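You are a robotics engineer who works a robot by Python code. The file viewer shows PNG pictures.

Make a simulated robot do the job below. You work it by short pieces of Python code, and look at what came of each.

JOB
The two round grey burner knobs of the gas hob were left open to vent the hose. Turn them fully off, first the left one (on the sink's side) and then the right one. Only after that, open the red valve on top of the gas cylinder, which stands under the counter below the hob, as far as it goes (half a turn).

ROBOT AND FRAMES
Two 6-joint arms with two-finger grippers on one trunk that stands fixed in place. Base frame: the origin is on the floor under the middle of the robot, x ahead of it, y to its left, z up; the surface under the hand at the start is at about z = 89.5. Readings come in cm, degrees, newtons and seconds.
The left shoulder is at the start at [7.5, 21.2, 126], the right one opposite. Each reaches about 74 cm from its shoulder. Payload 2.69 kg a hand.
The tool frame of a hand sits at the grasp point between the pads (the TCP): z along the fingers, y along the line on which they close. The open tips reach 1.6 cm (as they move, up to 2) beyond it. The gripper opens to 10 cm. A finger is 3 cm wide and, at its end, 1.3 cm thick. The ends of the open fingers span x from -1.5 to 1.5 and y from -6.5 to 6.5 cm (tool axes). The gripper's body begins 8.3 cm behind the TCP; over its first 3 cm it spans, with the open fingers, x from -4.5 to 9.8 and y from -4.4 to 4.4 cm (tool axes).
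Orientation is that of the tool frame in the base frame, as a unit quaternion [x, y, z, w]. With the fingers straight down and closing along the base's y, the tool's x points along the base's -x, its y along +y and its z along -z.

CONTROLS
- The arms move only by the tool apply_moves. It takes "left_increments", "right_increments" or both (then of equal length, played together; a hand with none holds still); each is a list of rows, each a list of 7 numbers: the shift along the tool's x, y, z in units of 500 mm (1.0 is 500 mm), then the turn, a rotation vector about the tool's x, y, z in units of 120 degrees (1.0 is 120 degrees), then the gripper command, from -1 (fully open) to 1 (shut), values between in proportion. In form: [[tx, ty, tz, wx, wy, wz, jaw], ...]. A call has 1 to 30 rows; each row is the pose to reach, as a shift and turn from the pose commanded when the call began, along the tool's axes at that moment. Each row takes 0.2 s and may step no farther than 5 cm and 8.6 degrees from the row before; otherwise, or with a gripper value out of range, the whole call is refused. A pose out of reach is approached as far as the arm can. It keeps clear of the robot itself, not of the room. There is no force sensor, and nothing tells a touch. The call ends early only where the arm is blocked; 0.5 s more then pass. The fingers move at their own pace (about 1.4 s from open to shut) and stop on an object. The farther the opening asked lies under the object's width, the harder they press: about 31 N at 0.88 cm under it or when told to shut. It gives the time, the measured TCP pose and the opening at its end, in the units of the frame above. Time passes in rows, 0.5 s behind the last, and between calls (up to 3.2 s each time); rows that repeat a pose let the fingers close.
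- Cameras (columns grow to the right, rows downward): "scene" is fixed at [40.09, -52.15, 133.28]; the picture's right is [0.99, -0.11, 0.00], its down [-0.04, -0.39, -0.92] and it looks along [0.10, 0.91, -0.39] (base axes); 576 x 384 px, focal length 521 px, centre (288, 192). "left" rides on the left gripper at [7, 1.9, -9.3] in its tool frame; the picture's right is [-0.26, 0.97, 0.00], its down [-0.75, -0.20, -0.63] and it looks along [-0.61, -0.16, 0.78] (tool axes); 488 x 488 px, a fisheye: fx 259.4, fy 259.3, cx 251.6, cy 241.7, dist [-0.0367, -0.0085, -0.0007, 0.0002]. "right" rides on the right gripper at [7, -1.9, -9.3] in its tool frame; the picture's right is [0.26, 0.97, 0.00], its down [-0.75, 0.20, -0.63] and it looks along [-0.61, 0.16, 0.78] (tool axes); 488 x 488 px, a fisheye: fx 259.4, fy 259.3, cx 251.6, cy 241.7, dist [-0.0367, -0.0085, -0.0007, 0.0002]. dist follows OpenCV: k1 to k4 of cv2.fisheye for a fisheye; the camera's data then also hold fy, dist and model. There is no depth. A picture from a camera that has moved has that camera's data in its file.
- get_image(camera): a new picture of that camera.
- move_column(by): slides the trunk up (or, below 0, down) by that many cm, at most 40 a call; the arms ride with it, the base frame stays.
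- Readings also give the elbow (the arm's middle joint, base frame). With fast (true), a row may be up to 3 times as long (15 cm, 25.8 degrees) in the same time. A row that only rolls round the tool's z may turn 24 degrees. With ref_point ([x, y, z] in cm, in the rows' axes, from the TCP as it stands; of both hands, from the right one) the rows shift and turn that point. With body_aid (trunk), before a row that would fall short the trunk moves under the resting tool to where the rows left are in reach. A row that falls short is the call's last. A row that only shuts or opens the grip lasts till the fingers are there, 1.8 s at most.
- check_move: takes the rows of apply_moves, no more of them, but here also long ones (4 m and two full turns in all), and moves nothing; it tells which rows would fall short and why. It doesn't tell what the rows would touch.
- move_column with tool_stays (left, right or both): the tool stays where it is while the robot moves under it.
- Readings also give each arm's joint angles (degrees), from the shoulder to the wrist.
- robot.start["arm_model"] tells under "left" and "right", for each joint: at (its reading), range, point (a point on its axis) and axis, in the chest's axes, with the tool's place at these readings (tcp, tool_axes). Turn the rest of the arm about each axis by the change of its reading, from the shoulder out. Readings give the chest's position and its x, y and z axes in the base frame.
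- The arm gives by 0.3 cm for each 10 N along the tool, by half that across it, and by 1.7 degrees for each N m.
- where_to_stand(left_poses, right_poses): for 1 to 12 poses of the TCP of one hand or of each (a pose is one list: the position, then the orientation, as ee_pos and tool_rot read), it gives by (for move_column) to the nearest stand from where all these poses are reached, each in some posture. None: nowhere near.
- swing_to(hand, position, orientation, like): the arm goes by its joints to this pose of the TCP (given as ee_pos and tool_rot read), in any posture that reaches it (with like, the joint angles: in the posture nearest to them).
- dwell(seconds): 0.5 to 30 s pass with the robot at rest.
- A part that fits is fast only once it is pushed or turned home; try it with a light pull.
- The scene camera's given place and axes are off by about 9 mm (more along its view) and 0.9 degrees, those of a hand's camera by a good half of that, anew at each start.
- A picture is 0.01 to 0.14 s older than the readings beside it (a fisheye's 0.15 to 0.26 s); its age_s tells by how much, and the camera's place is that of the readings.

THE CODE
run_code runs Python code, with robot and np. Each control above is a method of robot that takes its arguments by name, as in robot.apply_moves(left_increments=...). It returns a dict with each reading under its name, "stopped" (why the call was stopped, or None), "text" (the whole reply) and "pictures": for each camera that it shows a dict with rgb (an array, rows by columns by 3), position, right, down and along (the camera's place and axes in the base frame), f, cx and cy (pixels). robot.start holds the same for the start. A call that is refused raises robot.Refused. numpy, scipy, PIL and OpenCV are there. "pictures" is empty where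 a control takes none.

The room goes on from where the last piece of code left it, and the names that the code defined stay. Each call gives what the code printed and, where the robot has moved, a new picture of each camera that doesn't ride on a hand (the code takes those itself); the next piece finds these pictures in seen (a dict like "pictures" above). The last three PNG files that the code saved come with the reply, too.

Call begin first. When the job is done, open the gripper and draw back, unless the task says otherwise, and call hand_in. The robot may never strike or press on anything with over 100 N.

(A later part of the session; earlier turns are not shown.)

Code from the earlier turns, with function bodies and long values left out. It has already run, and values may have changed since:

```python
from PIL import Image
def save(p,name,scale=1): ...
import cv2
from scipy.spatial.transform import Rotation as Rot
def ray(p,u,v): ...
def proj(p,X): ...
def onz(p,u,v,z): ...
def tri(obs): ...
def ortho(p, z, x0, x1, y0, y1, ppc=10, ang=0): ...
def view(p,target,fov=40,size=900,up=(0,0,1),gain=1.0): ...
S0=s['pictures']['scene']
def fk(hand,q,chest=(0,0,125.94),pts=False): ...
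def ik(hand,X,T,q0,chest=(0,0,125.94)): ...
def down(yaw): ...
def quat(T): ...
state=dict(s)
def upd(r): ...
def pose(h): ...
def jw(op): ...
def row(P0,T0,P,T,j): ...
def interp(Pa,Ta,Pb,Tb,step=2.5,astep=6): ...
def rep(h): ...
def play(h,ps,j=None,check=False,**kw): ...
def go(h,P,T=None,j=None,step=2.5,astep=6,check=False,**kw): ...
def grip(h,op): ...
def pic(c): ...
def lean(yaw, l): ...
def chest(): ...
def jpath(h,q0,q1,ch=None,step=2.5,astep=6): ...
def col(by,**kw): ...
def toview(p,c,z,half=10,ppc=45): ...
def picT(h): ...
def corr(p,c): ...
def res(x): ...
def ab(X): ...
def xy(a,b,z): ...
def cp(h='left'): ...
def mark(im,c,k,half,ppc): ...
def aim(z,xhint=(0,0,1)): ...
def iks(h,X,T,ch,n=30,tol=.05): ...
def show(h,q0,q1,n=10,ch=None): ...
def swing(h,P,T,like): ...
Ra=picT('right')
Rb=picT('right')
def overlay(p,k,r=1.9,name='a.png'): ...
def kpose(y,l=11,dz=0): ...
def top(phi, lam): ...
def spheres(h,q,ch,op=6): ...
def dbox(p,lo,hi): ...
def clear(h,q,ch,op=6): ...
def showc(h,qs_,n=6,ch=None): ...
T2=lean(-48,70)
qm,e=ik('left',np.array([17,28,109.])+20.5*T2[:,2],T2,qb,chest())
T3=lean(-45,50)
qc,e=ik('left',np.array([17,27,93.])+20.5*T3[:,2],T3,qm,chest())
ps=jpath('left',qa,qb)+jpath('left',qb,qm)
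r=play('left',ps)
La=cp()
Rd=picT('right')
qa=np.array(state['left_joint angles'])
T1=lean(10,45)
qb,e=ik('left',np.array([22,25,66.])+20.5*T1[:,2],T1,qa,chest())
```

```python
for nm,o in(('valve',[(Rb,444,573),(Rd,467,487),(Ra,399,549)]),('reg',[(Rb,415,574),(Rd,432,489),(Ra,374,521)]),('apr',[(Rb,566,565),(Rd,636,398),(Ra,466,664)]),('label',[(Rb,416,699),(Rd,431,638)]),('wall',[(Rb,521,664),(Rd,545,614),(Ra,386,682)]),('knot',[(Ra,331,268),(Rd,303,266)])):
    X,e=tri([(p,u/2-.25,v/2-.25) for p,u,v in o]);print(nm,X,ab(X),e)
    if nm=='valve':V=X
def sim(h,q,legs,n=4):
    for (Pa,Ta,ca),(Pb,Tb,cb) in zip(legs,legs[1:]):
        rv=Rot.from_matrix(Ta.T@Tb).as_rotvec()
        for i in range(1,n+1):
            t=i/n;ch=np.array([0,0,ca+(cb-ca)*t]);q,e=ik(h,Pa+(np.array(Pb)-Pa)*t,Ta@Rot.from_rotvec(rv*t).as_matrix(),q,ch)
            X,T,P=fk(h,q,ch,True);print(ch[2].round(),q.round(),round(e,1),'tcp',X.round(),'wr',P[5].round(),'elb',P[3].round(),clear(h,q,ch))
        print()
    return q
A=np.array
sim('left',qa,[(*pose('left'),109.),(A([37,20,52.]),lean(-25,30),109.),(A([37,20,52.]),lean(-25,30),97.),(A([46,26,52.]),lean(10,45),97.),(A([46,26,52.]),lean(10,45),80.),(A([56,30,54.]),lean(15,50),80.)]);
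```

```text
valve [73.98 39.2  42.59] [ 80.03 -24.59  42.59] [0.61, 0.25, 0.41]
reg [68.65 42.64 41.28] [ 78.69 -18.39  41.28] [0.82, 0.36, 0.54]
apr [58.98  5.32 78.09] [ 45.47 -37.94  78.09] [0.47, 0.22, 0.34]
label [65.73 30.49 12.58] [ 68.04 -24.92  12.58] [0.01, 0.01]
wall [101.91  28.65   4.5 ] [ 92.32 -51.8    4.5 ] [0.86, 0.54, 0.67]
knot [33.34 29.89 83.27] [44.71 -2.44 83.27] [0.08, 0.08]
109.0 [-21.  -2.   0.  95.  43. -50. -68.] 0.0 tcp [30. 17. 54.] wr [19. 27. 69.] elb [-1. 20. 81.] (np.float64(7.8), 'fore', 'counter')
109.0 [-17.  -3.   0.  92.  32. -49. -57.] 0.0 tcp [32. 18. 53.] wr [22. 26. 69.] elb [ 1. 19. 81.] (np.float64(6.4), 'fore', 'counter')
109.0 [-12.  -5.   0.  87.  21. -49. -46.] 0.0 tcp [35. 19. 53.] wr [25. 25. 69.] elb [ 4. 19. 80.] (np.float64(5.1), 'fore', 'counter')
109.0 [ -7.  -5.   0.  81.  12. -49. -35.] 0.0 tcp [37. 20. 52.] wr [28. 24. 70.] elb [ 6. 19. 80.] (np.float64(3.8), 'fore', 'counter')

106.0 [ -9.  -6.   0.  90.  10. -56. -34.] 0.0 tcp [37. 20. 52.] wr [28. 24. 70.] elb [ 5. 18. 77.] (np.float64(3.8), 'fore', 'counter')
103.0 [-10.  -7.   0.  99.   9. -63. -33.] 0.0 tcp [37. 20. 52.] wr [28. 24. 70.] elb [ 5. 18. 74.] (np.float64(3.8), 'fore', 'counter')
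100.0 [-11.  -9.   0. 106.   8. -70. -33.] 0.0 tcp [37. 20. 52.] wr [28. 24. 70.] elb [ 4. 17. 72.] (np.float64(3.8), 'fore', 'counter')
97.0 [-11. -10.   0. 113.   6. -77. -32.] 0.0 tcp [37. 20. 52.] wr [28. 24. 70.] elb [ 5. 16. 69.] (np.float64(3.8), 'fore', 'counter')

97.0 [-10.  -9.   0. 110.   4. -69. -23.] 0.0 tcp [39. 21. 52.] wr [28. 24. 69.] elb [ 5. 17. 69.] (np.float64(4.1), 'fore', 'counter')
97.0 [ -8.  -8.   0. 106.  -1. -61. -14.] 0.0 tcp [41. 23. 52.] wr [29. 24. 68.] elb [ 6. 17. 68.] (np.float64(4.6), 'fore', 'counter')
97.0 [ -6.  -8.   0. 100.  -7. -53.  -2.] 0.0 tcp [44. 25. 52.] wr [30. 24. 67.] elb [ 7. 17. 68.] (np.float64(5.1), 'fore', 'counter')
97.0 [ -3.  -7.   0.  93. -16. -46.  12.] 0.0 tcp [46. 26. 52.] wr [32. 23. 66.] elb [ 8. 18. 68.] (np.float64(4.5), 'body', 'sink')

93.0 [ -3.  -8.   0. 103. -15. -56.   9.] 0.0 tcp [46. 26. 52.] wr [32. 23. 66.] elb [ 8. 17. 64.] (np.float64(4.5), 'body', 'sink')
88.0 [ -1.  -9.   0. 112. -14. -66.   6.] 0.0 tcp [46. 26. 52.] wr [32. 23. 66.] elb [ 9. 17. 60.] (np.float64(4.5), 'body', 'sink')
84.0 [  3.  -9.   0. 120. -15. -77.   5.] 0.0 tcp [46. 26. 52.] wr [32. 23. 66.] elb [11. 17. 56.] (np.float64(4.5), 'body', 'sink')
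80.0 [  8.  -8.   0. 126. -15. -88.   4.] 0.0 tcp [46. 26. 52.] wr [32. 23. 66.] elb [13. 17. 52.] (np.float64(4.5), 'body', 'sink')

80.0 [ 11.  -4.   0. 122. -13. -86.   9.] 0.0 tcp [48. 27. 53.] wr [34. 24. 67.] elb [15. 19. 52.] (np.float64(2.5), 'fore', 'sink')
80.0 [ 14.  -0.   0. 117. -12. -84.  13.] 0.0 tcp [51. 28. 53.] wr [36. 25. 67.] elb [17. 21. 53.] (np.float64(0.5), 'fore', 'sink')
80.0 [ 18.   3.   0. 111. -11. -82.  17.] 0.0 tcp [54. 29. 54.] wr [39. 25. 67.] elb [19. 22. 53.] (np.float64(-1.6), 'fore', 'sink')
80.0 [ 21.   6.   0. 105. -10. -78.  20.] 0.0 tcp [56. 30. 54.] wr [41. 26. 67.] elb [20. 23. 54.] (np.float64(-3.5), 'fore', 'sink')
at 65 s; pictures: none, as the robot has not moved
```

```python
sim('left',qa,[(*pose('left'),109.),(A([37,20,49.]),lean(-25,30),109.),(A([37,20,49.]),lean(-25,30),90.),(A([44,26,48.]),lean(15,48),90.)],3);
go('left',[37,20,49.],lean(-25,30))
col(90-chest()[2],tool_stays='left')
go('left',[44,26,48.],lean(15,48))
Lb=cp();Re=picT('right')
def up(p,name,g=1.5,rot=False,sc=2):
    im=(255*(p['rgb']/255.)**(1/g)).astype(np.uint8);im=cv2.resize(im,None,fx=sc,fy=sc,interpolation=cv2.INTER_CUBIC)
    Image.fromarray(im[::-1,::-1] if rot else im).save(name)
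up(Lb,'a.png');up(Re,'r.png')
```

```text
109.0 [-19.  -2.   0.  91.  41. -47. -66.] 0.0 tcp [31. 17. 53.] wr [20. 26. 68.] elb [ 0. 20. 81.] (np.float64(8.0), 'fore', 'counter')
109.0 [-12.  -3.   0.  82.  27. -44. -52.] 0.0 tcp [34. 19. 51.] wr [24. 25. 67.] elb [ 4. 19. 80.] (np.float64(7.0), 'fore', 'counter')
109.0 [ -4.  -4.   0.  70.  14. -41. -36.] 0.0 tcp [37. 20. 49.] wr [28. 24. 67.] elb [ 8. 19. 80.] (np.float64(6.3), 'fore', 'counter')

103.0 [ -9.  -6.   0.  91.  10. -57. -34.] 0.0 tcp [37. 20. 49.] wr [28. 24. 67.] elb [ 5. 18. 74.] (np.float64(6.3), 'fore', 'counter')
96.0 [-11.  -9.   0. 108.   7. -72. -32.] 0.0 tcp [37. 20. 49.] wr [28. 24. 67.] elb [ 4. 17. 68.] (np.float64(6.3), 'fore', 'counter')
90.0 [ -9. -11.   0. 122.   5. -87. -31.] 0.0 tcp [37. 20. 49.] wr [28. 24. 67.] elb [ 5. 16. 62.] (np.float64(6.3), 'fore', 'counter')

90.0 [-10. -11.   0. 118.  -0. -73. -20.] 0.0 tcp [39. 22. 49.] wr [27. 24. 65.] elb [ 5. 16. 62.] (np.float64(7.4), 'fore', 'sink')
90.0 [-10. -12.   0. 111.  -9. -59.  -7.] 0.0 tcp [42. 24. 48.] wr [28. 23. 64.] elb [ 5. 15. 62.] (np.float64(8.0), 'fore', 'sink')
90.0 [ -8. -12.   0. 101. -23. -47.  14.] 0.0 tcp [44. 26. 48.] wr [29. 22. 62.] elb [ 6. 15. 62.] (np.float64(8.6), 'fore', 'sink')

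err 0.16 cm 0.3 deg
left pos [37.   19.87 49.1 ] z [ 0.45 -0.21 -0.87] y [ 0.43  0.9  -0.  ] open 5.58 q [-3.7, -3.9, 0.0, 70.6, 14.7, -40.9, -36.4] elb [7.96, 19.17, 80.44] chest 109.1 t 66.5
left pos [36.97 19.88 49.15] z [ 0.46 -0.21 -0.87] y [0.42 0.91 0.  ] open 5.58 q [-9.1, -10.7, 0.0, 122.3, 4.9, -87.4, -31.0] elb [5.23, 15.77, 61.67] chest 90.06 t 70.0
right pos [ 21.55 -12.13  67.39] z [0.64 0.76 0.15] y [ 0.77 -0.64 -0.  ] open 9.96 q [-48.8, 2.9, 0.0, 118.7, -64.9, 67.6, -112.9] elb [-13.67, -20.38, 68.92] chest 90.06 t 70.0
STOP None 8.618288693238352 41.324792790702
clock: 70.6
left_ee_pos: [37.5, 20.43, 49.0]
left_tool_rot: [0.191, 0.945, -0.05, 0.261]
left_opening: 5.58
left_joint angles: [-9.4, -10.8, 0.0, 121.6, 4.0, -85.0, -29.1]
left_elbow: [5.16, 15.88, 61.76]
left hand out of reach, approached as far as the arm can: row 1 (row 1: the arm would meet the robot's body; short by 0.6 cm and 3.0 degrees)
right_ee_pos: [21.55, -12.12, 67.38]
right_tool_rot: [0.593, 0.276, 0.685, -0.32]
right_opening: 9.96
right_joint angles: [-48.8, 2.9, 0.0, 118.7, -64.9, 67.6, -112.9]
right_elbow: [-13.67, -20.38, 68.92]
left joints allow a turn about the tool's z of: [140.0, -200.0]
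trunk travel left (down, up): [-45.5, 48.5]
chest position: [0.01, 0.09, 90.06]
chest axes: [[1.0, 0.0, 0.0], [0.0, 1.0, 0.0], [0.0, 0.0, 1.0]]
at 71 s; pictures: scene, a.png, r.png
```

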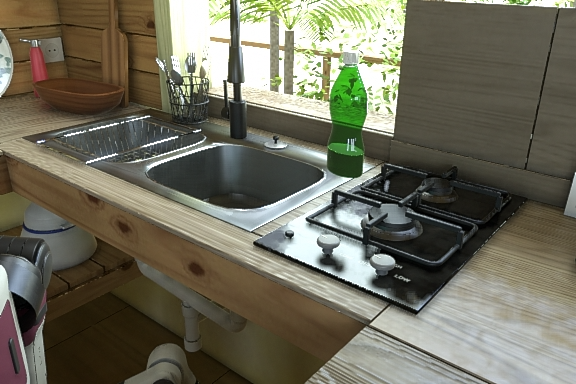

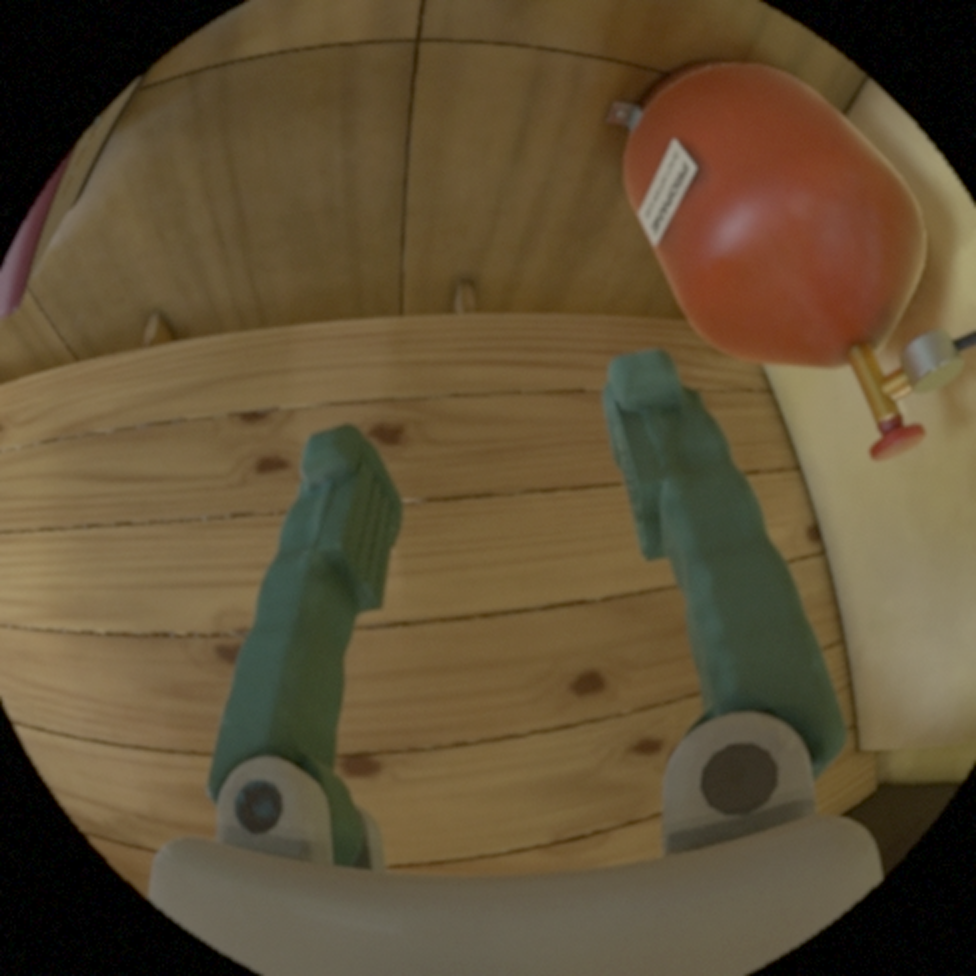

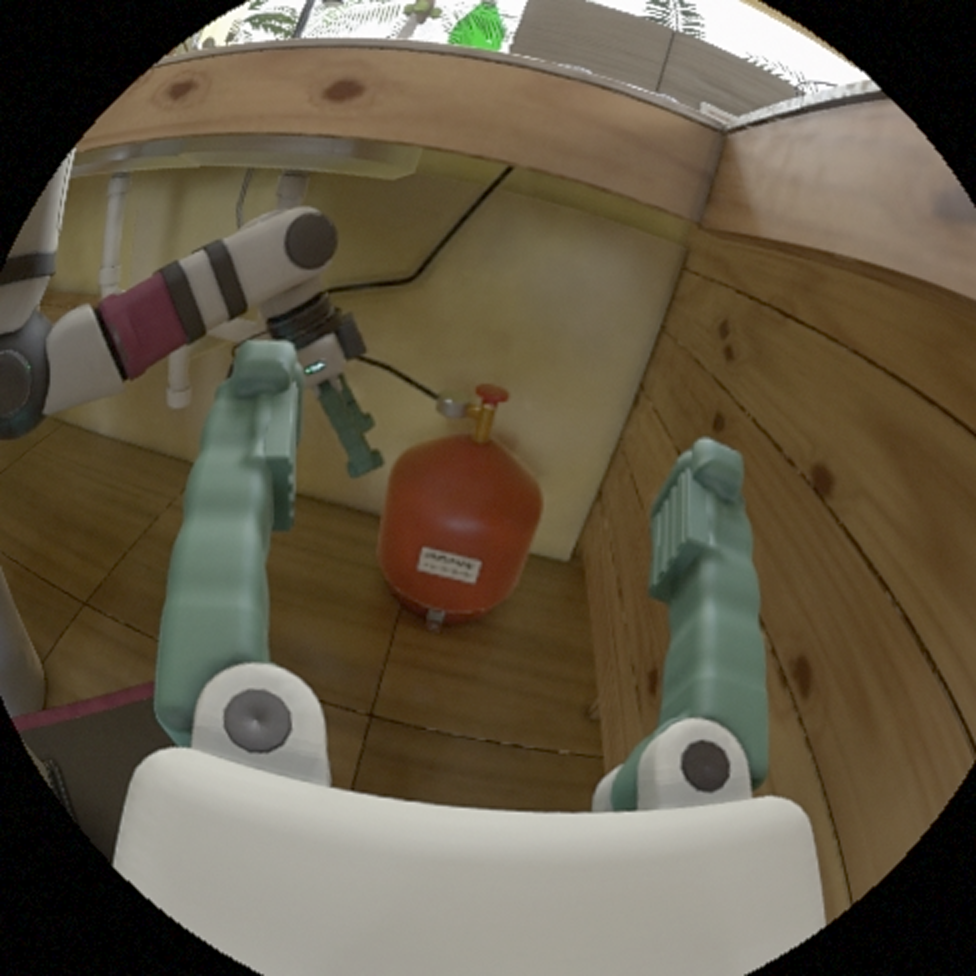

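```python
qa=np.array(state['left_joint angles'])
sim('left',qa,[(*pose('left'),90.),(A([47.5,30,48.]),lean(15,48),90.)],5)
r=go('left',[47.5,30,48.],lean(15,48),check=True)
if 'every row' in r['text']:
    go('left',[47.5,30,48.],lean(15,48))
    Lc=cp();up(Lc,'a.png',rot=True);save(view(Lc,V,30,gain=1.4),'b.png')
    Rf=picT('right');up(Rf,'r.png')
```

```text
90.0 [ -9.  -8.   0. 118.   3. -77. -21.] 0.0 tcp [39. 22. 49.] wr [28. 25. 66.] elb [ 6. 17. 61.] (np.float64(6.0), 'fore', 'sink')
90.0 [ -7.  -6.   0. 114.   1. -70. -13.] 0.0 tcp [41. 24. 49.] wr [29. 25. 65.] elb [ 6. 18. 61.] (np.float64(5.4), 'fore', 'sink')
90.0 [ -6.  -4.   0. 109.  -3. -62.  -4.] 0.0 tcp [43. 26. 48.] wr [30. 26. 64.] elb [ 7. 19. 61.] (np.float64(4.8), 'fore', 'sink')
90.0 [ -4.  -3.   0. 103.  -9. -55.   7.] 0.0 tcp [46. 28. 48.] wr [31. 26. 63.] elb [ 8. 20. 61.] (np.float64(4.4), 'fore', 'sink')
90.0 [ -1.  -2.   0.  95. -16. -48.  20.] 0.0 tcp [48. 30. 48.] wr [33. 26. 62.] elb [ 9. 20. 61.] (np.float64(4.0), 'fore', 'sink')

every row is in reach
err 0.27 cm 0.6 deg
left pos [47.25 30.08 48.04] z [ 0.72  0.19 -0.66] y [-0.25  0.97  0.  ] open 5.58 q [-1.6, -1.6, 0.0, 95.8, -16.0, -47.6, 19.2] elb [9.09, 20.55, 61.22] chest 90.06 t 72.5
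at 72 s; pictures: scene, a.png, b.png, r.png
```

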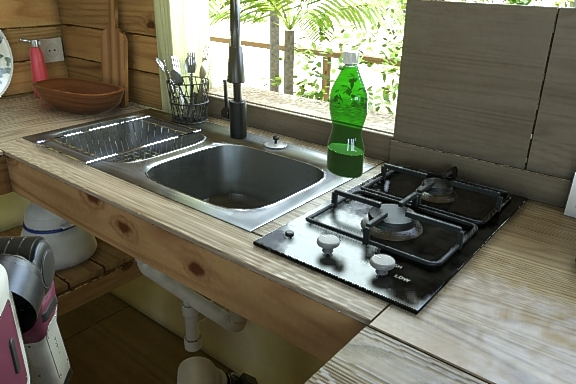

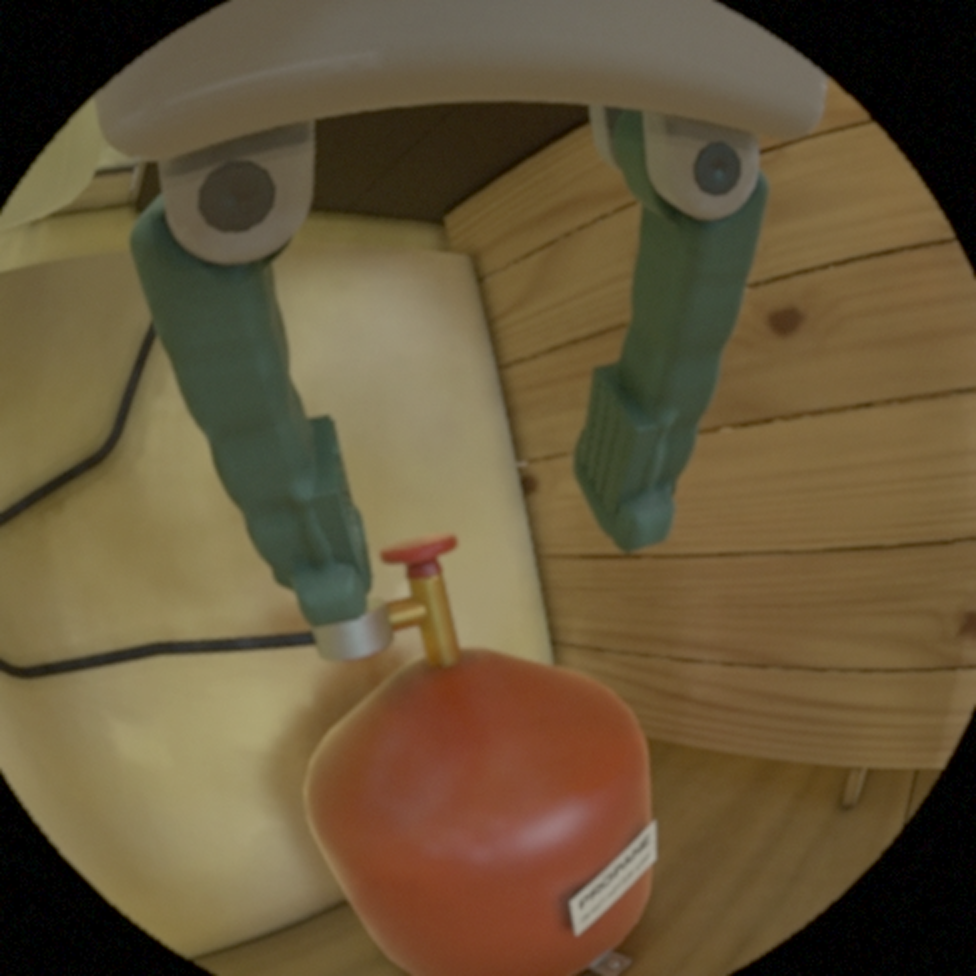

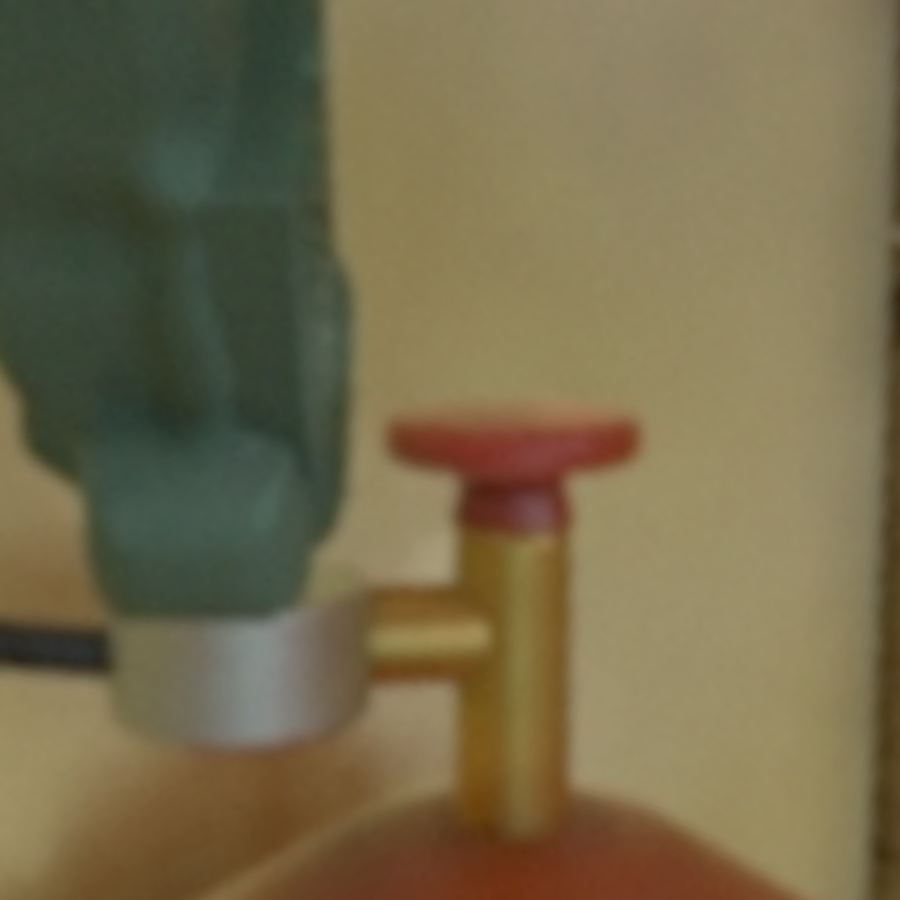

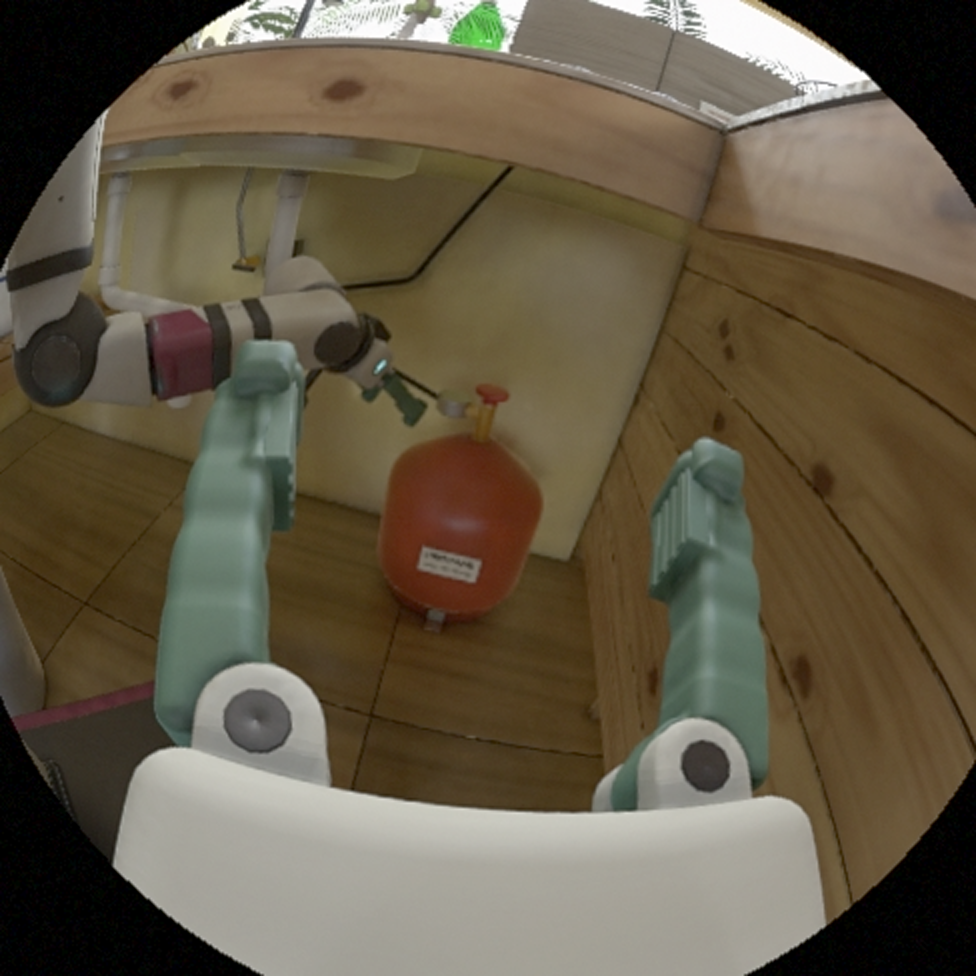

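```python
vLc=view(Lc,V,30)
def T2x(o): return tri([(p,u/2-.25,v/2-.25) if p.get('model') else (p,u,v) for p,u,v in o])
for nm,o in(('valve',[(vLc,514,437),(Lb,897,441),(Re,491,394),(Rd,467,488),(Rb,444,574)]),
 ('reg',[(vLc,240,660),(Lb,932,362),(Re,453,407),(Rd,432,495)]),
 ('stembase',[(vLc,516,825),(Lb,862,350),(Re,481,439),(Rd,457,526)]),
 ('trap',[(Re,179,402),(S0,482/2.5,872/2.5),(Ra,232,325)]),
 ('hose1',[(Re,413,278),(Lc,975-104,975-455),(Rd,393,372)]),
 ('hose2',[(Lc,975-15,975-672),(Rd,312,424)]),
 ('pipe2',[(Rf,112,297),(S0,358/2.5,680/2.5)]),
 ):
    X,e=T2x(o);print(nm,X,ab(X),e)
    if nm=='valve':V=X
    if nm=='reg':REG=X
d=np.linalg.norm(V-Lc['position']);print('dia',(640-388)/vLc['f']*d,'reg dia',(368-112)/vLc['f']*np.linalg.norm(REG-Lc['position']))
for a_ in(65,70,75):
    for nm,p,u,v in(('drain',Rf,146,88),('drainlow',Rf,140,130),('elbowpipe',S0,240,325),('sinkcorner',Rf,207,86)):
        o,d=ray(p,u,v);t=(a_-ab(o)[0])/ab(d)[0];print(a_,nm,ab(o+d*t))
```

```text
valve [73.08 37.95 43.17] [ 78.51 -24.84  43.17] [0.52, 0.5, 0.34, 0.16, 0.98]
reg [69.73 43.18 38.51] [ 79.84 -18.77  38.51] [0.3, 0.03, 0.05, 0.31]
stembase [72.8  37.71 34.16] [ 78.14 -24.81  34.16] [0.57, 0.32, 0.4, 0.24]
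trap [26.68 70.69 32.64] [68.85 31.12 32.64] [0.66, 1.24, 0.91]
hose1 [69.74 63.54 56.18] [94.24 -4.39 56.18] [0.46, 0.31, 0.39]
hose2 [59.15 75.44 39.27] [95.17 11.52 39.27] [0.57, 0.57]
pipe2 [12.82 82.94 51.06] [67.72 49.58 51.06] [1.37, 1.37]
dia 5.853094812834119 reg dia 5.857573292068445
65 drain [65.   10.5  73.24]
65 drainlow [65.    9.87 60.71]
65 elbowpipe [65.    9.28 53.76]
65 sinkcorner [65.   -6.89 75.89]
70 drain [70.   12.94 73.26]
70 drainlow [70.   12.27 59.81]
70 elbowpipe [70.   14.35 48.35]
70 sinkcorner [70.   -5.72 76.1 ]
75 drain [75.   15.38 73.27]
75 drainlow [75.   14.66 58.91]
75 elbowpipe [75.   19.42 42.94]
75 sinkcorner [75.   -4.54 76.31]
at 72 s; pictures: none, as the robot has not moved
```

```python
BOX={'counter':([44,-200,78],[48,200,90]),'top':([44,-200,83],[120,200,90]),'side':([-100,-200,78],[120,-37.9,89.5]),'wall':([-100,-200,0],[120,-50,89.5]),'sink':([50,-8,73],[100,60,90]),'drain':([64,9,45],[74,55,75]),'back':([92,-200,0],[120,200,90]),'cyl':([66,-37,0],[91,-12,30]),'base':None}
qa=np.array(state['left_joint angles'])
sim('left',qa,[(*pose('left'),90.),(A([53,32,48.]),lean(15,48),90.),(A([53,32,48.]),lean(15,48),72.),(A([69,36,53.]),lean(15,50),72.)],4);
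print(clear('right',np.array(state['right_joint angles']),np.array([0,0,72.]),10))
```

```text
90.0 [  1.   0.   0.  93. -15. -48.  21.] 0.0 tcp [49. 31. 48.] wr [34. 27. 62.] elb [10. 21. 61.] (np.float64(6.9), 'fore', 'sink')
90.0 [  4.   2.   0.  90. -14. -47.  22.] 0.0 tcp [50. 31. 48.] wr [35. 27. 62.] elb [12. 22. 62.] (np.float64(6.2), 'fore', 'sink')
90.0 [  7.   3.   0.  86. -14. -47.  23.] 0.0 tcp [52. 32. 48.] wr [37. 28. 62.] elb [13. 23. 62.] (np.float64(5.6), 'fore', 'sink')
90.0 [  9.   5.   0.  82. -13. -46.  24.] 0.0 tcp [53. 32. 48.] wr [38. 28. 62.] elb [15. 23. 62.] (np.float64(5.2), 'fore', 'sink')

86.0 [ 10.   5.   0.  93. -10. -57.  21.] 0.0 tcp [53. 32. 48.] wr [38. 28. 62.] elb [15. 24. 58.] (np.float64(5.2), 'fore', 'sink')
81.0 [ 12.   7.   0. 102.  -9. -68.  20.] 0.0 tcp [53. 32. 48.] wr [38. 28. 62.] elb [16. 24. 54.] (np.float64(5.2), 'fore', 'sink')
76.0 [ 15.   9.   0. 109.  -7. -78.  20.] 0.0 tcp [53. 32. 48.] wr [38. 28. 62.] elb [17. 25. 50.] (np.float64(5.2), 'fore', 'sink')
72.0 [ 19.  11.   0. 115.  -4. -88.  20.] 0.0 tcp [53. 32. 48.] wr [38. 28. 62.] elb [20. 26. 46.] (np.float64(5.2), 'fore', 'sink')

72.0 [ 26.  15.   0. 106.  -1. -85.  22.] 0.0 tcp [57. 33. 49.] wr [42. 29. 63.] elb [23. 27. 48.] (np.float64(3.7), 'fore', 'sink')
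72.0 [ 32.  18.   0.  95.   1. -81.  23.] 0.0 tcp [61. 34. 51.] wr [46. 30. 64.] elb [26. 28. 51.] (np.float64(3.2), 'fore', 'sink')
72.0 [ 40.  20.   0.  83.   3. -75.  22.] 0.0 tcp [65. 35. 52.] wr [50. 31. 65.] elb [29. 28. 53.] (np.float64(3.1), 'fore', 'sink')
72.0 [ 48.  21.   0.  68.   4. -68.  21.] 0.0 tcp [69. 36. 53.] wr [54. 32. 66.] elb [32. 28. 57.] (np.float64(3.5), 'fore', 'sink')

(np.float64(13.3), 'upper', 'side')
at 72 s; pictures: none, as the robot has not moved
```

```python
go('left',[53,30,46.5],lean(18,50))
col(72-chest()[2],tool_stays='left')
r=go('left',[68.5,35,52],lean(22,50),check=True)
if 'every row' in r['text']:
    go('left',[68.5,35,52],lean(22,50))
    Ld=cp();up(Ld,'a.png',rot=True);save(view(Ld,V,36,gain=1.4),'b.png')
    Rg=picT('right');up(Rg,'r.png')
```

```text
err 0.14 cm 0.5 deg
left pos [52.89 30.01 46.59] z [ 0.73  0.24 -0.64] y [-0.31  0.95 -0.  ] open 5.58 q [8.9, 0.1, 0.0, 76.5, -25.1, -39.2, 33.9] elb [14.42, 21.05, 62.08] chest 90.06 t 73.5
left pos [52.86 30.06 46.61] z [ 0.73  0.24 -0.64] y [-0.31  0.95 -0.  ] open 5.58 q [17.8, 2.8, 0.0, 113.2, -14.8, -82.9, 19.4] elb [18.62, 22.27, 44.86] chest 71.71 t 76.7
right pos [ 21.45 -12.1   49.45] z [0.64 0.76 0.15] y [ 0.77 -0.64 -0.  ] open 9.96 q [-48.9, 3.1, 0.0, 119.3, -65.0, 67.3, -112.4] elb [-13.46, -20.58, 50.65] chest 71.71 t 76.7
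every row is in reach
err 0.13 cm 0.3 deg
left pos [68.41 35.07 51.94] z [ 0.71  0.29 -0.65] y [-0.37  0.93  0.  ] open 5.58 q [48.0, 17.3, 0.0, 66.9, -4.9, -69.5, 28.7] elb [31.4, 26.2, 55.94] chest 71.71 t 78.5
at 78 s; pictures: scene, a.png, b.png, r.png
```

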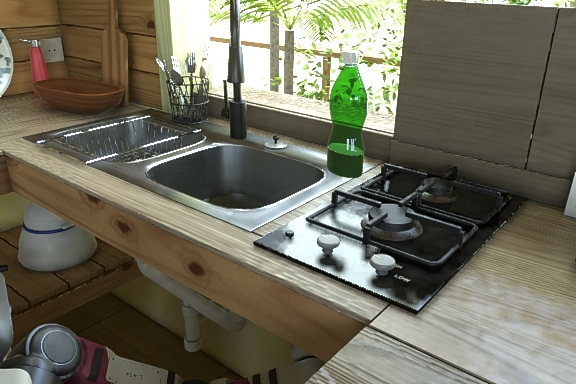

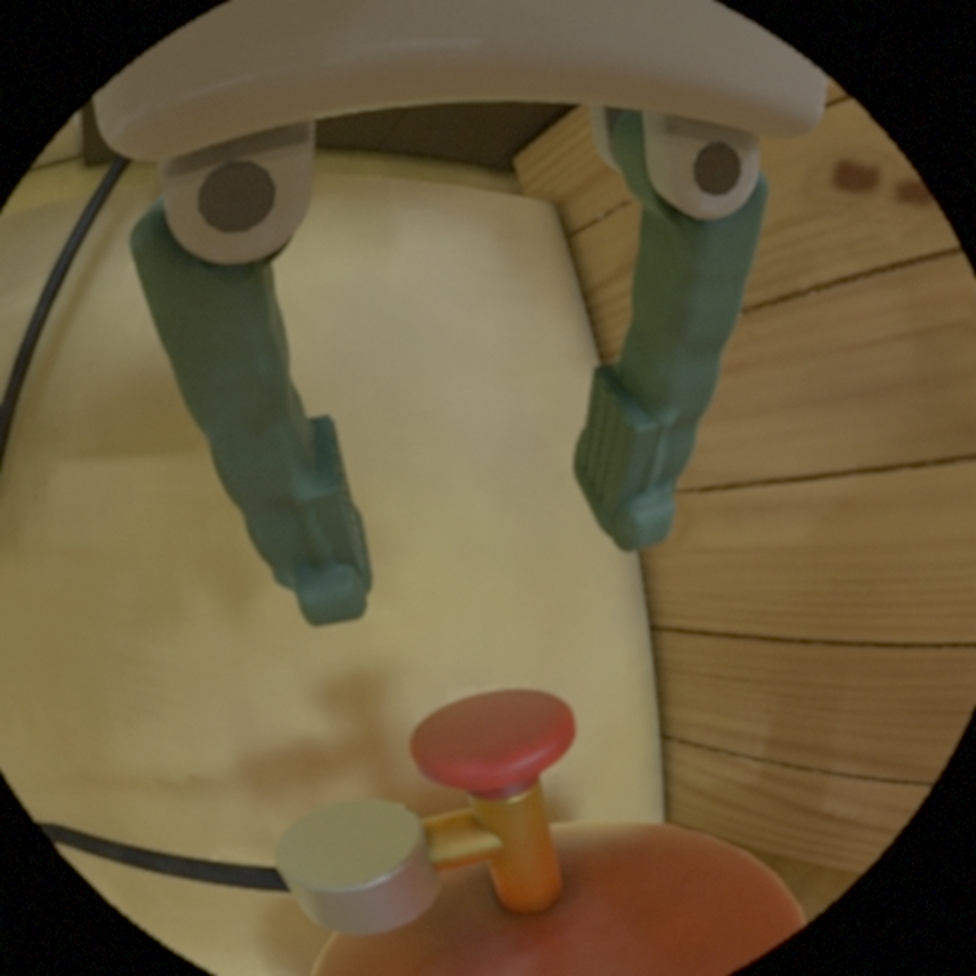

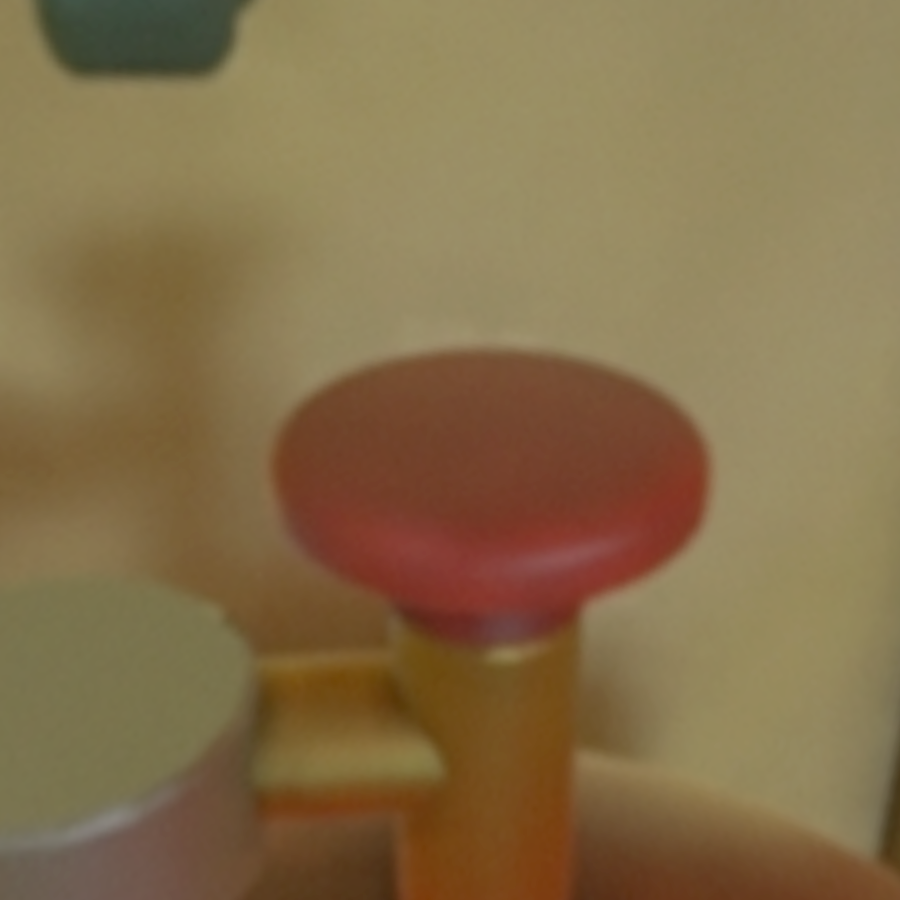

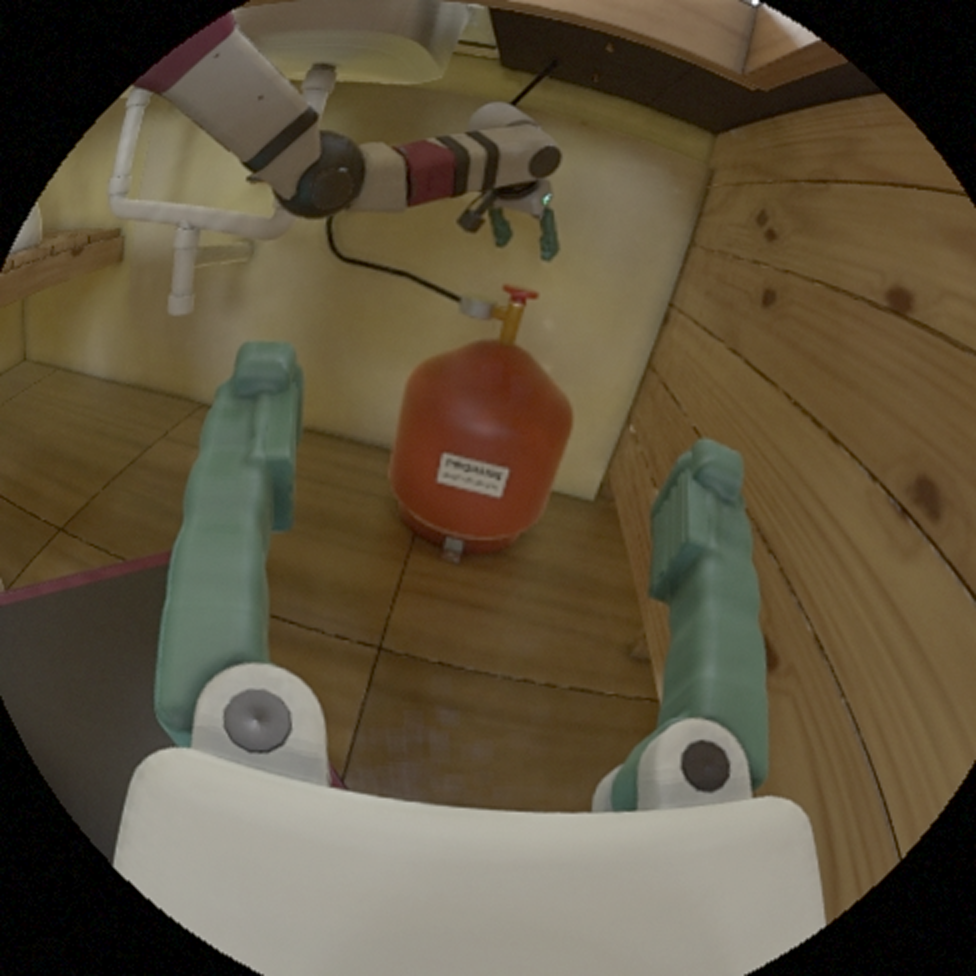

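```python
vLd=view(Ld,V,36)
X,e=T2x([(vLc,514,437),(vLd,492,478),(Lb,897,441)]);print('valve',X,e);V2=X
print('dia',(712-272)/vLd['f']*np.linalg.norm(X-Ld['position']))
print('wall',[ab(T2x(o)[0]) for o in([(Re,822,479),(Rg,900,300)],[(Re,719,422),(Rg,768,297)])])
for z in(10,15,20,25):print(z,onz(Re,9,360,z),onz(Re,77,344,z),onz(Rg,0,299,z),onz(Rg,84,279,z))
qa=np.array(state['left_joint angles'])
for cz in(60,57,54):
  for lam in(65,70,75):
    out=[]
    for f in(-20,-15,0,15,30,45,50):
        q,e=ik('left',V2,lean(f,lam),qa,(0,0,cz));out.append('%d:%.1f(%d %d %d)'%(f,e,q[3],q[4],q[5]))
    print(cz,lam,*out)
save(view(Rg,xy(67,-25,12.5),14,gain=1.4),'b.png')
```

```text
valve [72.65 37.35 43.04] [0.13, 0.14, 0.21]
dia 6.026080416934252
wall [array([ 32.47, -53.84,  61.22]), array([ 56.99, -53.72,  55.97])]
10 [-15.11  28.82  10.  ] [10.5  28.36 10.  ] [-8.38 33.98 10.  ] [18.23 33.73 10.  ]
15 [-12.83  25.04  15.  ] [10.76 24.62 15.  ] [-5.93 28.13 15.  ] [17.72 27.91 15.  ]
20 [-10.54  21.27  20.  ] [11.02 20.89 20.  ] [-3.49 22.28 20.  ] [17.21 22.09 20.  ]
25 [-8.25 17.5  25.  ] [11.27 17.15 25.  ] [-1.04 16.43 25.  ] [16.7  16.27 25.  ]
60 65 -20:0.0(46 63 -49) -15:0.0(54 53 -47) 0:0.0(62 24 -45) 15:0.0(58 -3 -45) 30:0.0(47 -26 -48) 45:0.0(23 -44 -50) 50:0.2(2 -53 -47)
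60 70 -20:0.0(49 69 -45) -15:0.0(56 57 -42) 0:0.0(63 23 -38) 15:0.0(58 -7 -39) 30:0.0(46 -33 -43) 45:0.0(23 -53 -48) 50:0.1(2 -62 -46)
60 75 -20:0.0(49 76 -41) -15:0.0(57 62 -37) 0:0.0(63 22 -32) 15:0.0(57 -14 -31) 30:0.0(45 -43 -37) 45:0.0(22 -62 -46) 50:0.2(2 -70 -46)
57 65 -20:0.0(50 61 -53) -15:0.0(57 52 -51) 0:0.0(64 24 -49) 15:0.0(61 -1 -50) 30:0.0(50 -23 -53) 45:0.0(28 -40 -55) 50:0.0(12 -47 -53)
57 70 -20:0.0(53 65 -48) -15:0.0(59 55 -45) 0:0.0(66 23 -43) 15:0.0(62 -5 -44) 30:0.0(51 -29 -47) 45:0.0(29 -48 -52) 50:0.0(15 -54 -52)
57 75 -20:0.0(54 71 -43) -15:0.0(61 59 -40) 0:0.0(67 22 -36) 15:0.0(62 -10 -37) 30:0.0(50 -37 -42) 45:0.0(29 -56 -49) 50:0.0(15 -62 -51)
54 65 -20:0.0(53 60 -56) -15:0.0(59 51 -54) 0:0.0(66 24 -54) 15:0.0(63 0 -55) 30:0.0(53 -20 -57) 45:0.0(32 -37 -58) 50:0.0(19 -43 -57)
54 70 -20:0.0(56 63 -51) -15:0.0(62 53 -49) 0:0.0(68 23 -48) 15:0.0(65 -3 -49) 30:0.0(54 -26 -52) 45:0.0(34 -44 -56) 50:0.0(21 -49 -56)
54 75 -20:0.0(58 68 -45) -15:0.0(63 56 -43) 0:0.0(69 22 -41) 15:0.0(65 -7 -42) 30:0.0(54 -32 -46) 45:0.0(34 -51 -53) 50:0.0(22 -57 -54)
at 78 s; pictures: b.png
```

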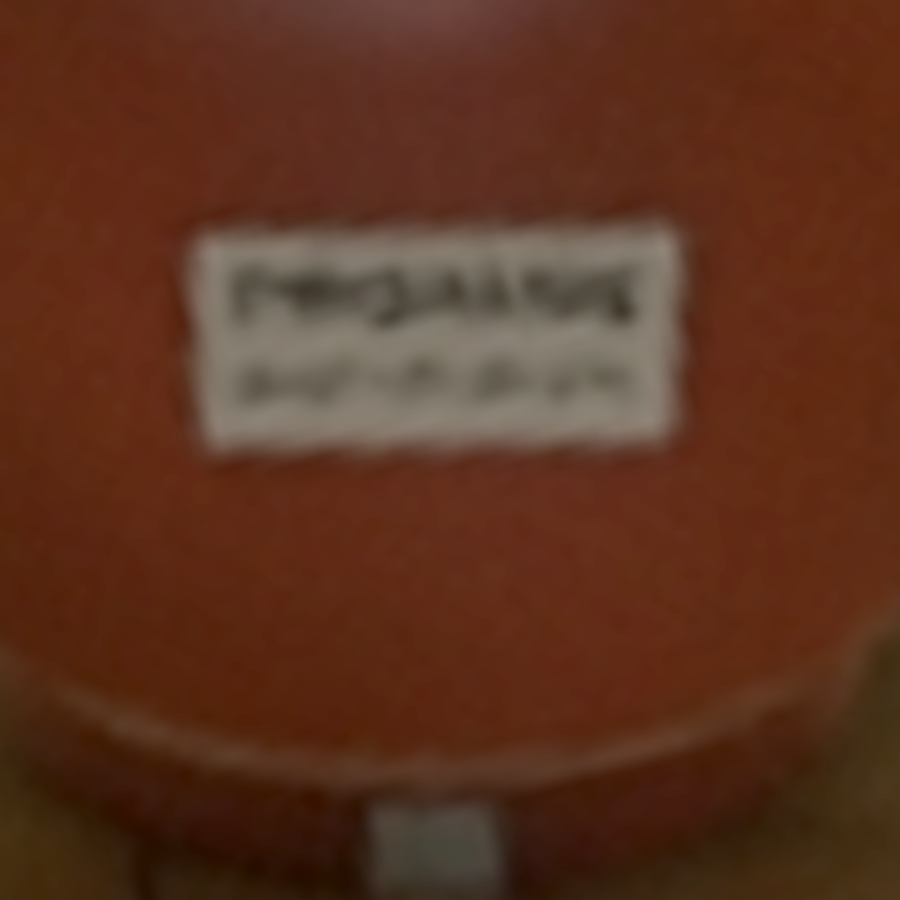

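```python
V=V2
print('regtop',T2x([(Ld,975-351,975-846),(Lb,940,371),(vLc,240,596)]))
qa=np.array(state['left_joint angles'])
sim('left',qa,[(*pose('left'),72.),(A([59,28,46.]),lean(22,55),72.),(A([59,28,46.]),lean(22,55),59.5),(A([57,23,23.]),lean(35,35),59.5)],4);
go('left',[59,28,46.],lean(22,55))
col(59.5-chest()[2],tool_stays='left')
r=go('left',[57,23,23.],lean(35,35),check=True)
```

```text
regtop (array([70.22, 43.34, 39.47]), [0.21, 0.39, 0.24])
72.0 [ 42.  14.   0.  76.  -9. -71.  30.] 0.0 tcp [66. 33. 50.] wr [51. 27. 63.] elb [29. 25. 53.] (np.float64(6.7), 'fore', 'sink')
72.0 [ 36.   9.   0.  83. -14. -72.  30.] 0.0 tcp [64. 32. 49.] wr [49. 25. 61.] elb [27. 24. 51.] (np.float64(7.8), 'fore', 'sink')
72.0 [ 31.   4.   0.  89. -20. -71.  29.] 0.0 tcp [61. 30. 47.] wr [46. 24. 60.] elb [25. 22. 49.] (np.float64(9.0), 'fore', 'sink')
72.0 [ 25.  -1.   0.  94. -25. -69.  28.] 0.0 tcp [59. 28. 46.] wr [43. 22. 58.] elb [22. 20. 47.] (np.float64(10.9), 'fore', 'sink')

69.0 [ 28.  -0.   0.  97. -24. -75.  26.] 0.0 tcp [59. 28. 46.] wr [43. 22. 58.] elb [23. 20. 45.] (np.float64(9.9), 'upper', 'bin')
66.0 [ 32.   1.   0. 101. -23. -82.  25.] 0.0 tcp [59. 28. 46.] wr [43. 22. 58.] elb [25. 20. 43.] (np.float64(8.9), 'upper', 'bin')
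63.0 [ 35.   3.   0. 103. -21. -88.  24.] 0.0 tcp [59. 28. 46.] wr [43. 22. 58.] elb [26. 20. 41.] (np.float64(8.5), 'upper', 'bin')
60.0 [ 40.   4.   0. 105. -20. -94.  23.] 0.0 tcp [59. 28. 46.] wr [43. 22. 58.] elb [28. 21. 39.] (np.float64(8.5), 'upper', 'base')

60.0 [ 35.  -1.   0.  99. -24. -90.  27.] 0.0 tcp [58. 27. 40.] wr [44. 20. 53.] elb [26. 19. 37.] (np.float64(6.4), 'upper', 'base')
60.0 [ 32.  -4.   0.  92. -27. -85.  33.] 0.0 tcp [58. 25. 34.] wr [45. 19. 49.] elb [25. 17. 36.] (np.float64(5.1), 'upper', 'base')
60.0 [ 31.  -6.   0.  83. -29. -81.  39.] 0.0 tcp [57. 24. 29.] wr [46. 17. 44.] elb [24. 17. 36.] (np.float64(4.5), 'upper', 'base')
60.0 [ 31.  -7.   0.  71. -30. -76.  47.] 0.0 tcp [57. 23. 23.] wr [47. 16. 40.] elb [24. 16. 36.] (np.float64(4.6), 'upper', 'base')

err 0.10 cm 0.3 deg
left pos [59.03 27.91 45.96] z [ 0.76  0.31 -0.57] y [-0.38  0.93  0.01] open 5.58 q [25.5, -1.2, 0.0, 93.8, -25.7, -69.3, 28.1] elb [22.02, 19.49, 46.79] chest 71.71 t 80.2
left pos [59.06 27.95 46.05] z [ 0.76  0.31 -0.57] y [-0.38  0.93  0.01] open 5.58 q [39.3, 4.0, 0.0, 104.6, -20.4, -93.3, 22.8] elb [28.13, 20.65, 39.23] chest 59.76 t 82.5
right pos [ 21.57 -11.91  37.19] z [0.64 0.76 0.15] y [ 0.76 -0.64 -0.  ] open 9.96 q [-48.8, 2.9, 0.0, 118.7, -64.9, 67.6, -112.8] elb [-13.8, -20.42, 38.37] chest 59.76 t 82.5
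every row is in reach
at 82 s; pictures: scene
```

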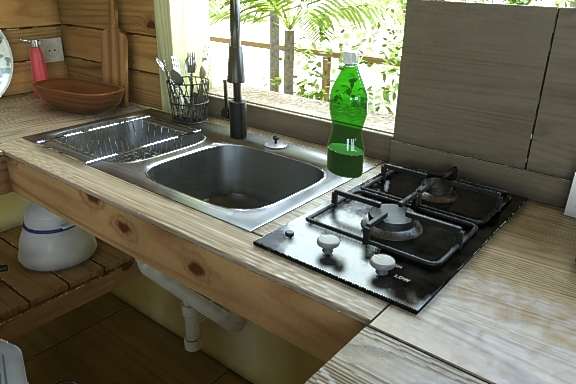

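```python
go('left',[57,23,23.],lean(35,35))
Le=cp();save(view(Le,xy(66,-25,13.5),30,gain=1.4),'b.png');up(pic('right'),'r.png')
```

```text
err 0.28 cm 0.2 deg
left pos [56.91 23.27 23.01] z [ 0.47  0.33 -0.82] y [-0.58  0.82  0.  ] open 5.58 q [30.3, -7.0, 0.0, 71.0, -29.2, -75.6, 47.5] elb [23.85, 16.32, 36.17] chest 59.76 t 85.1
at 85 s; pictures: scene, b.png, r.png
```

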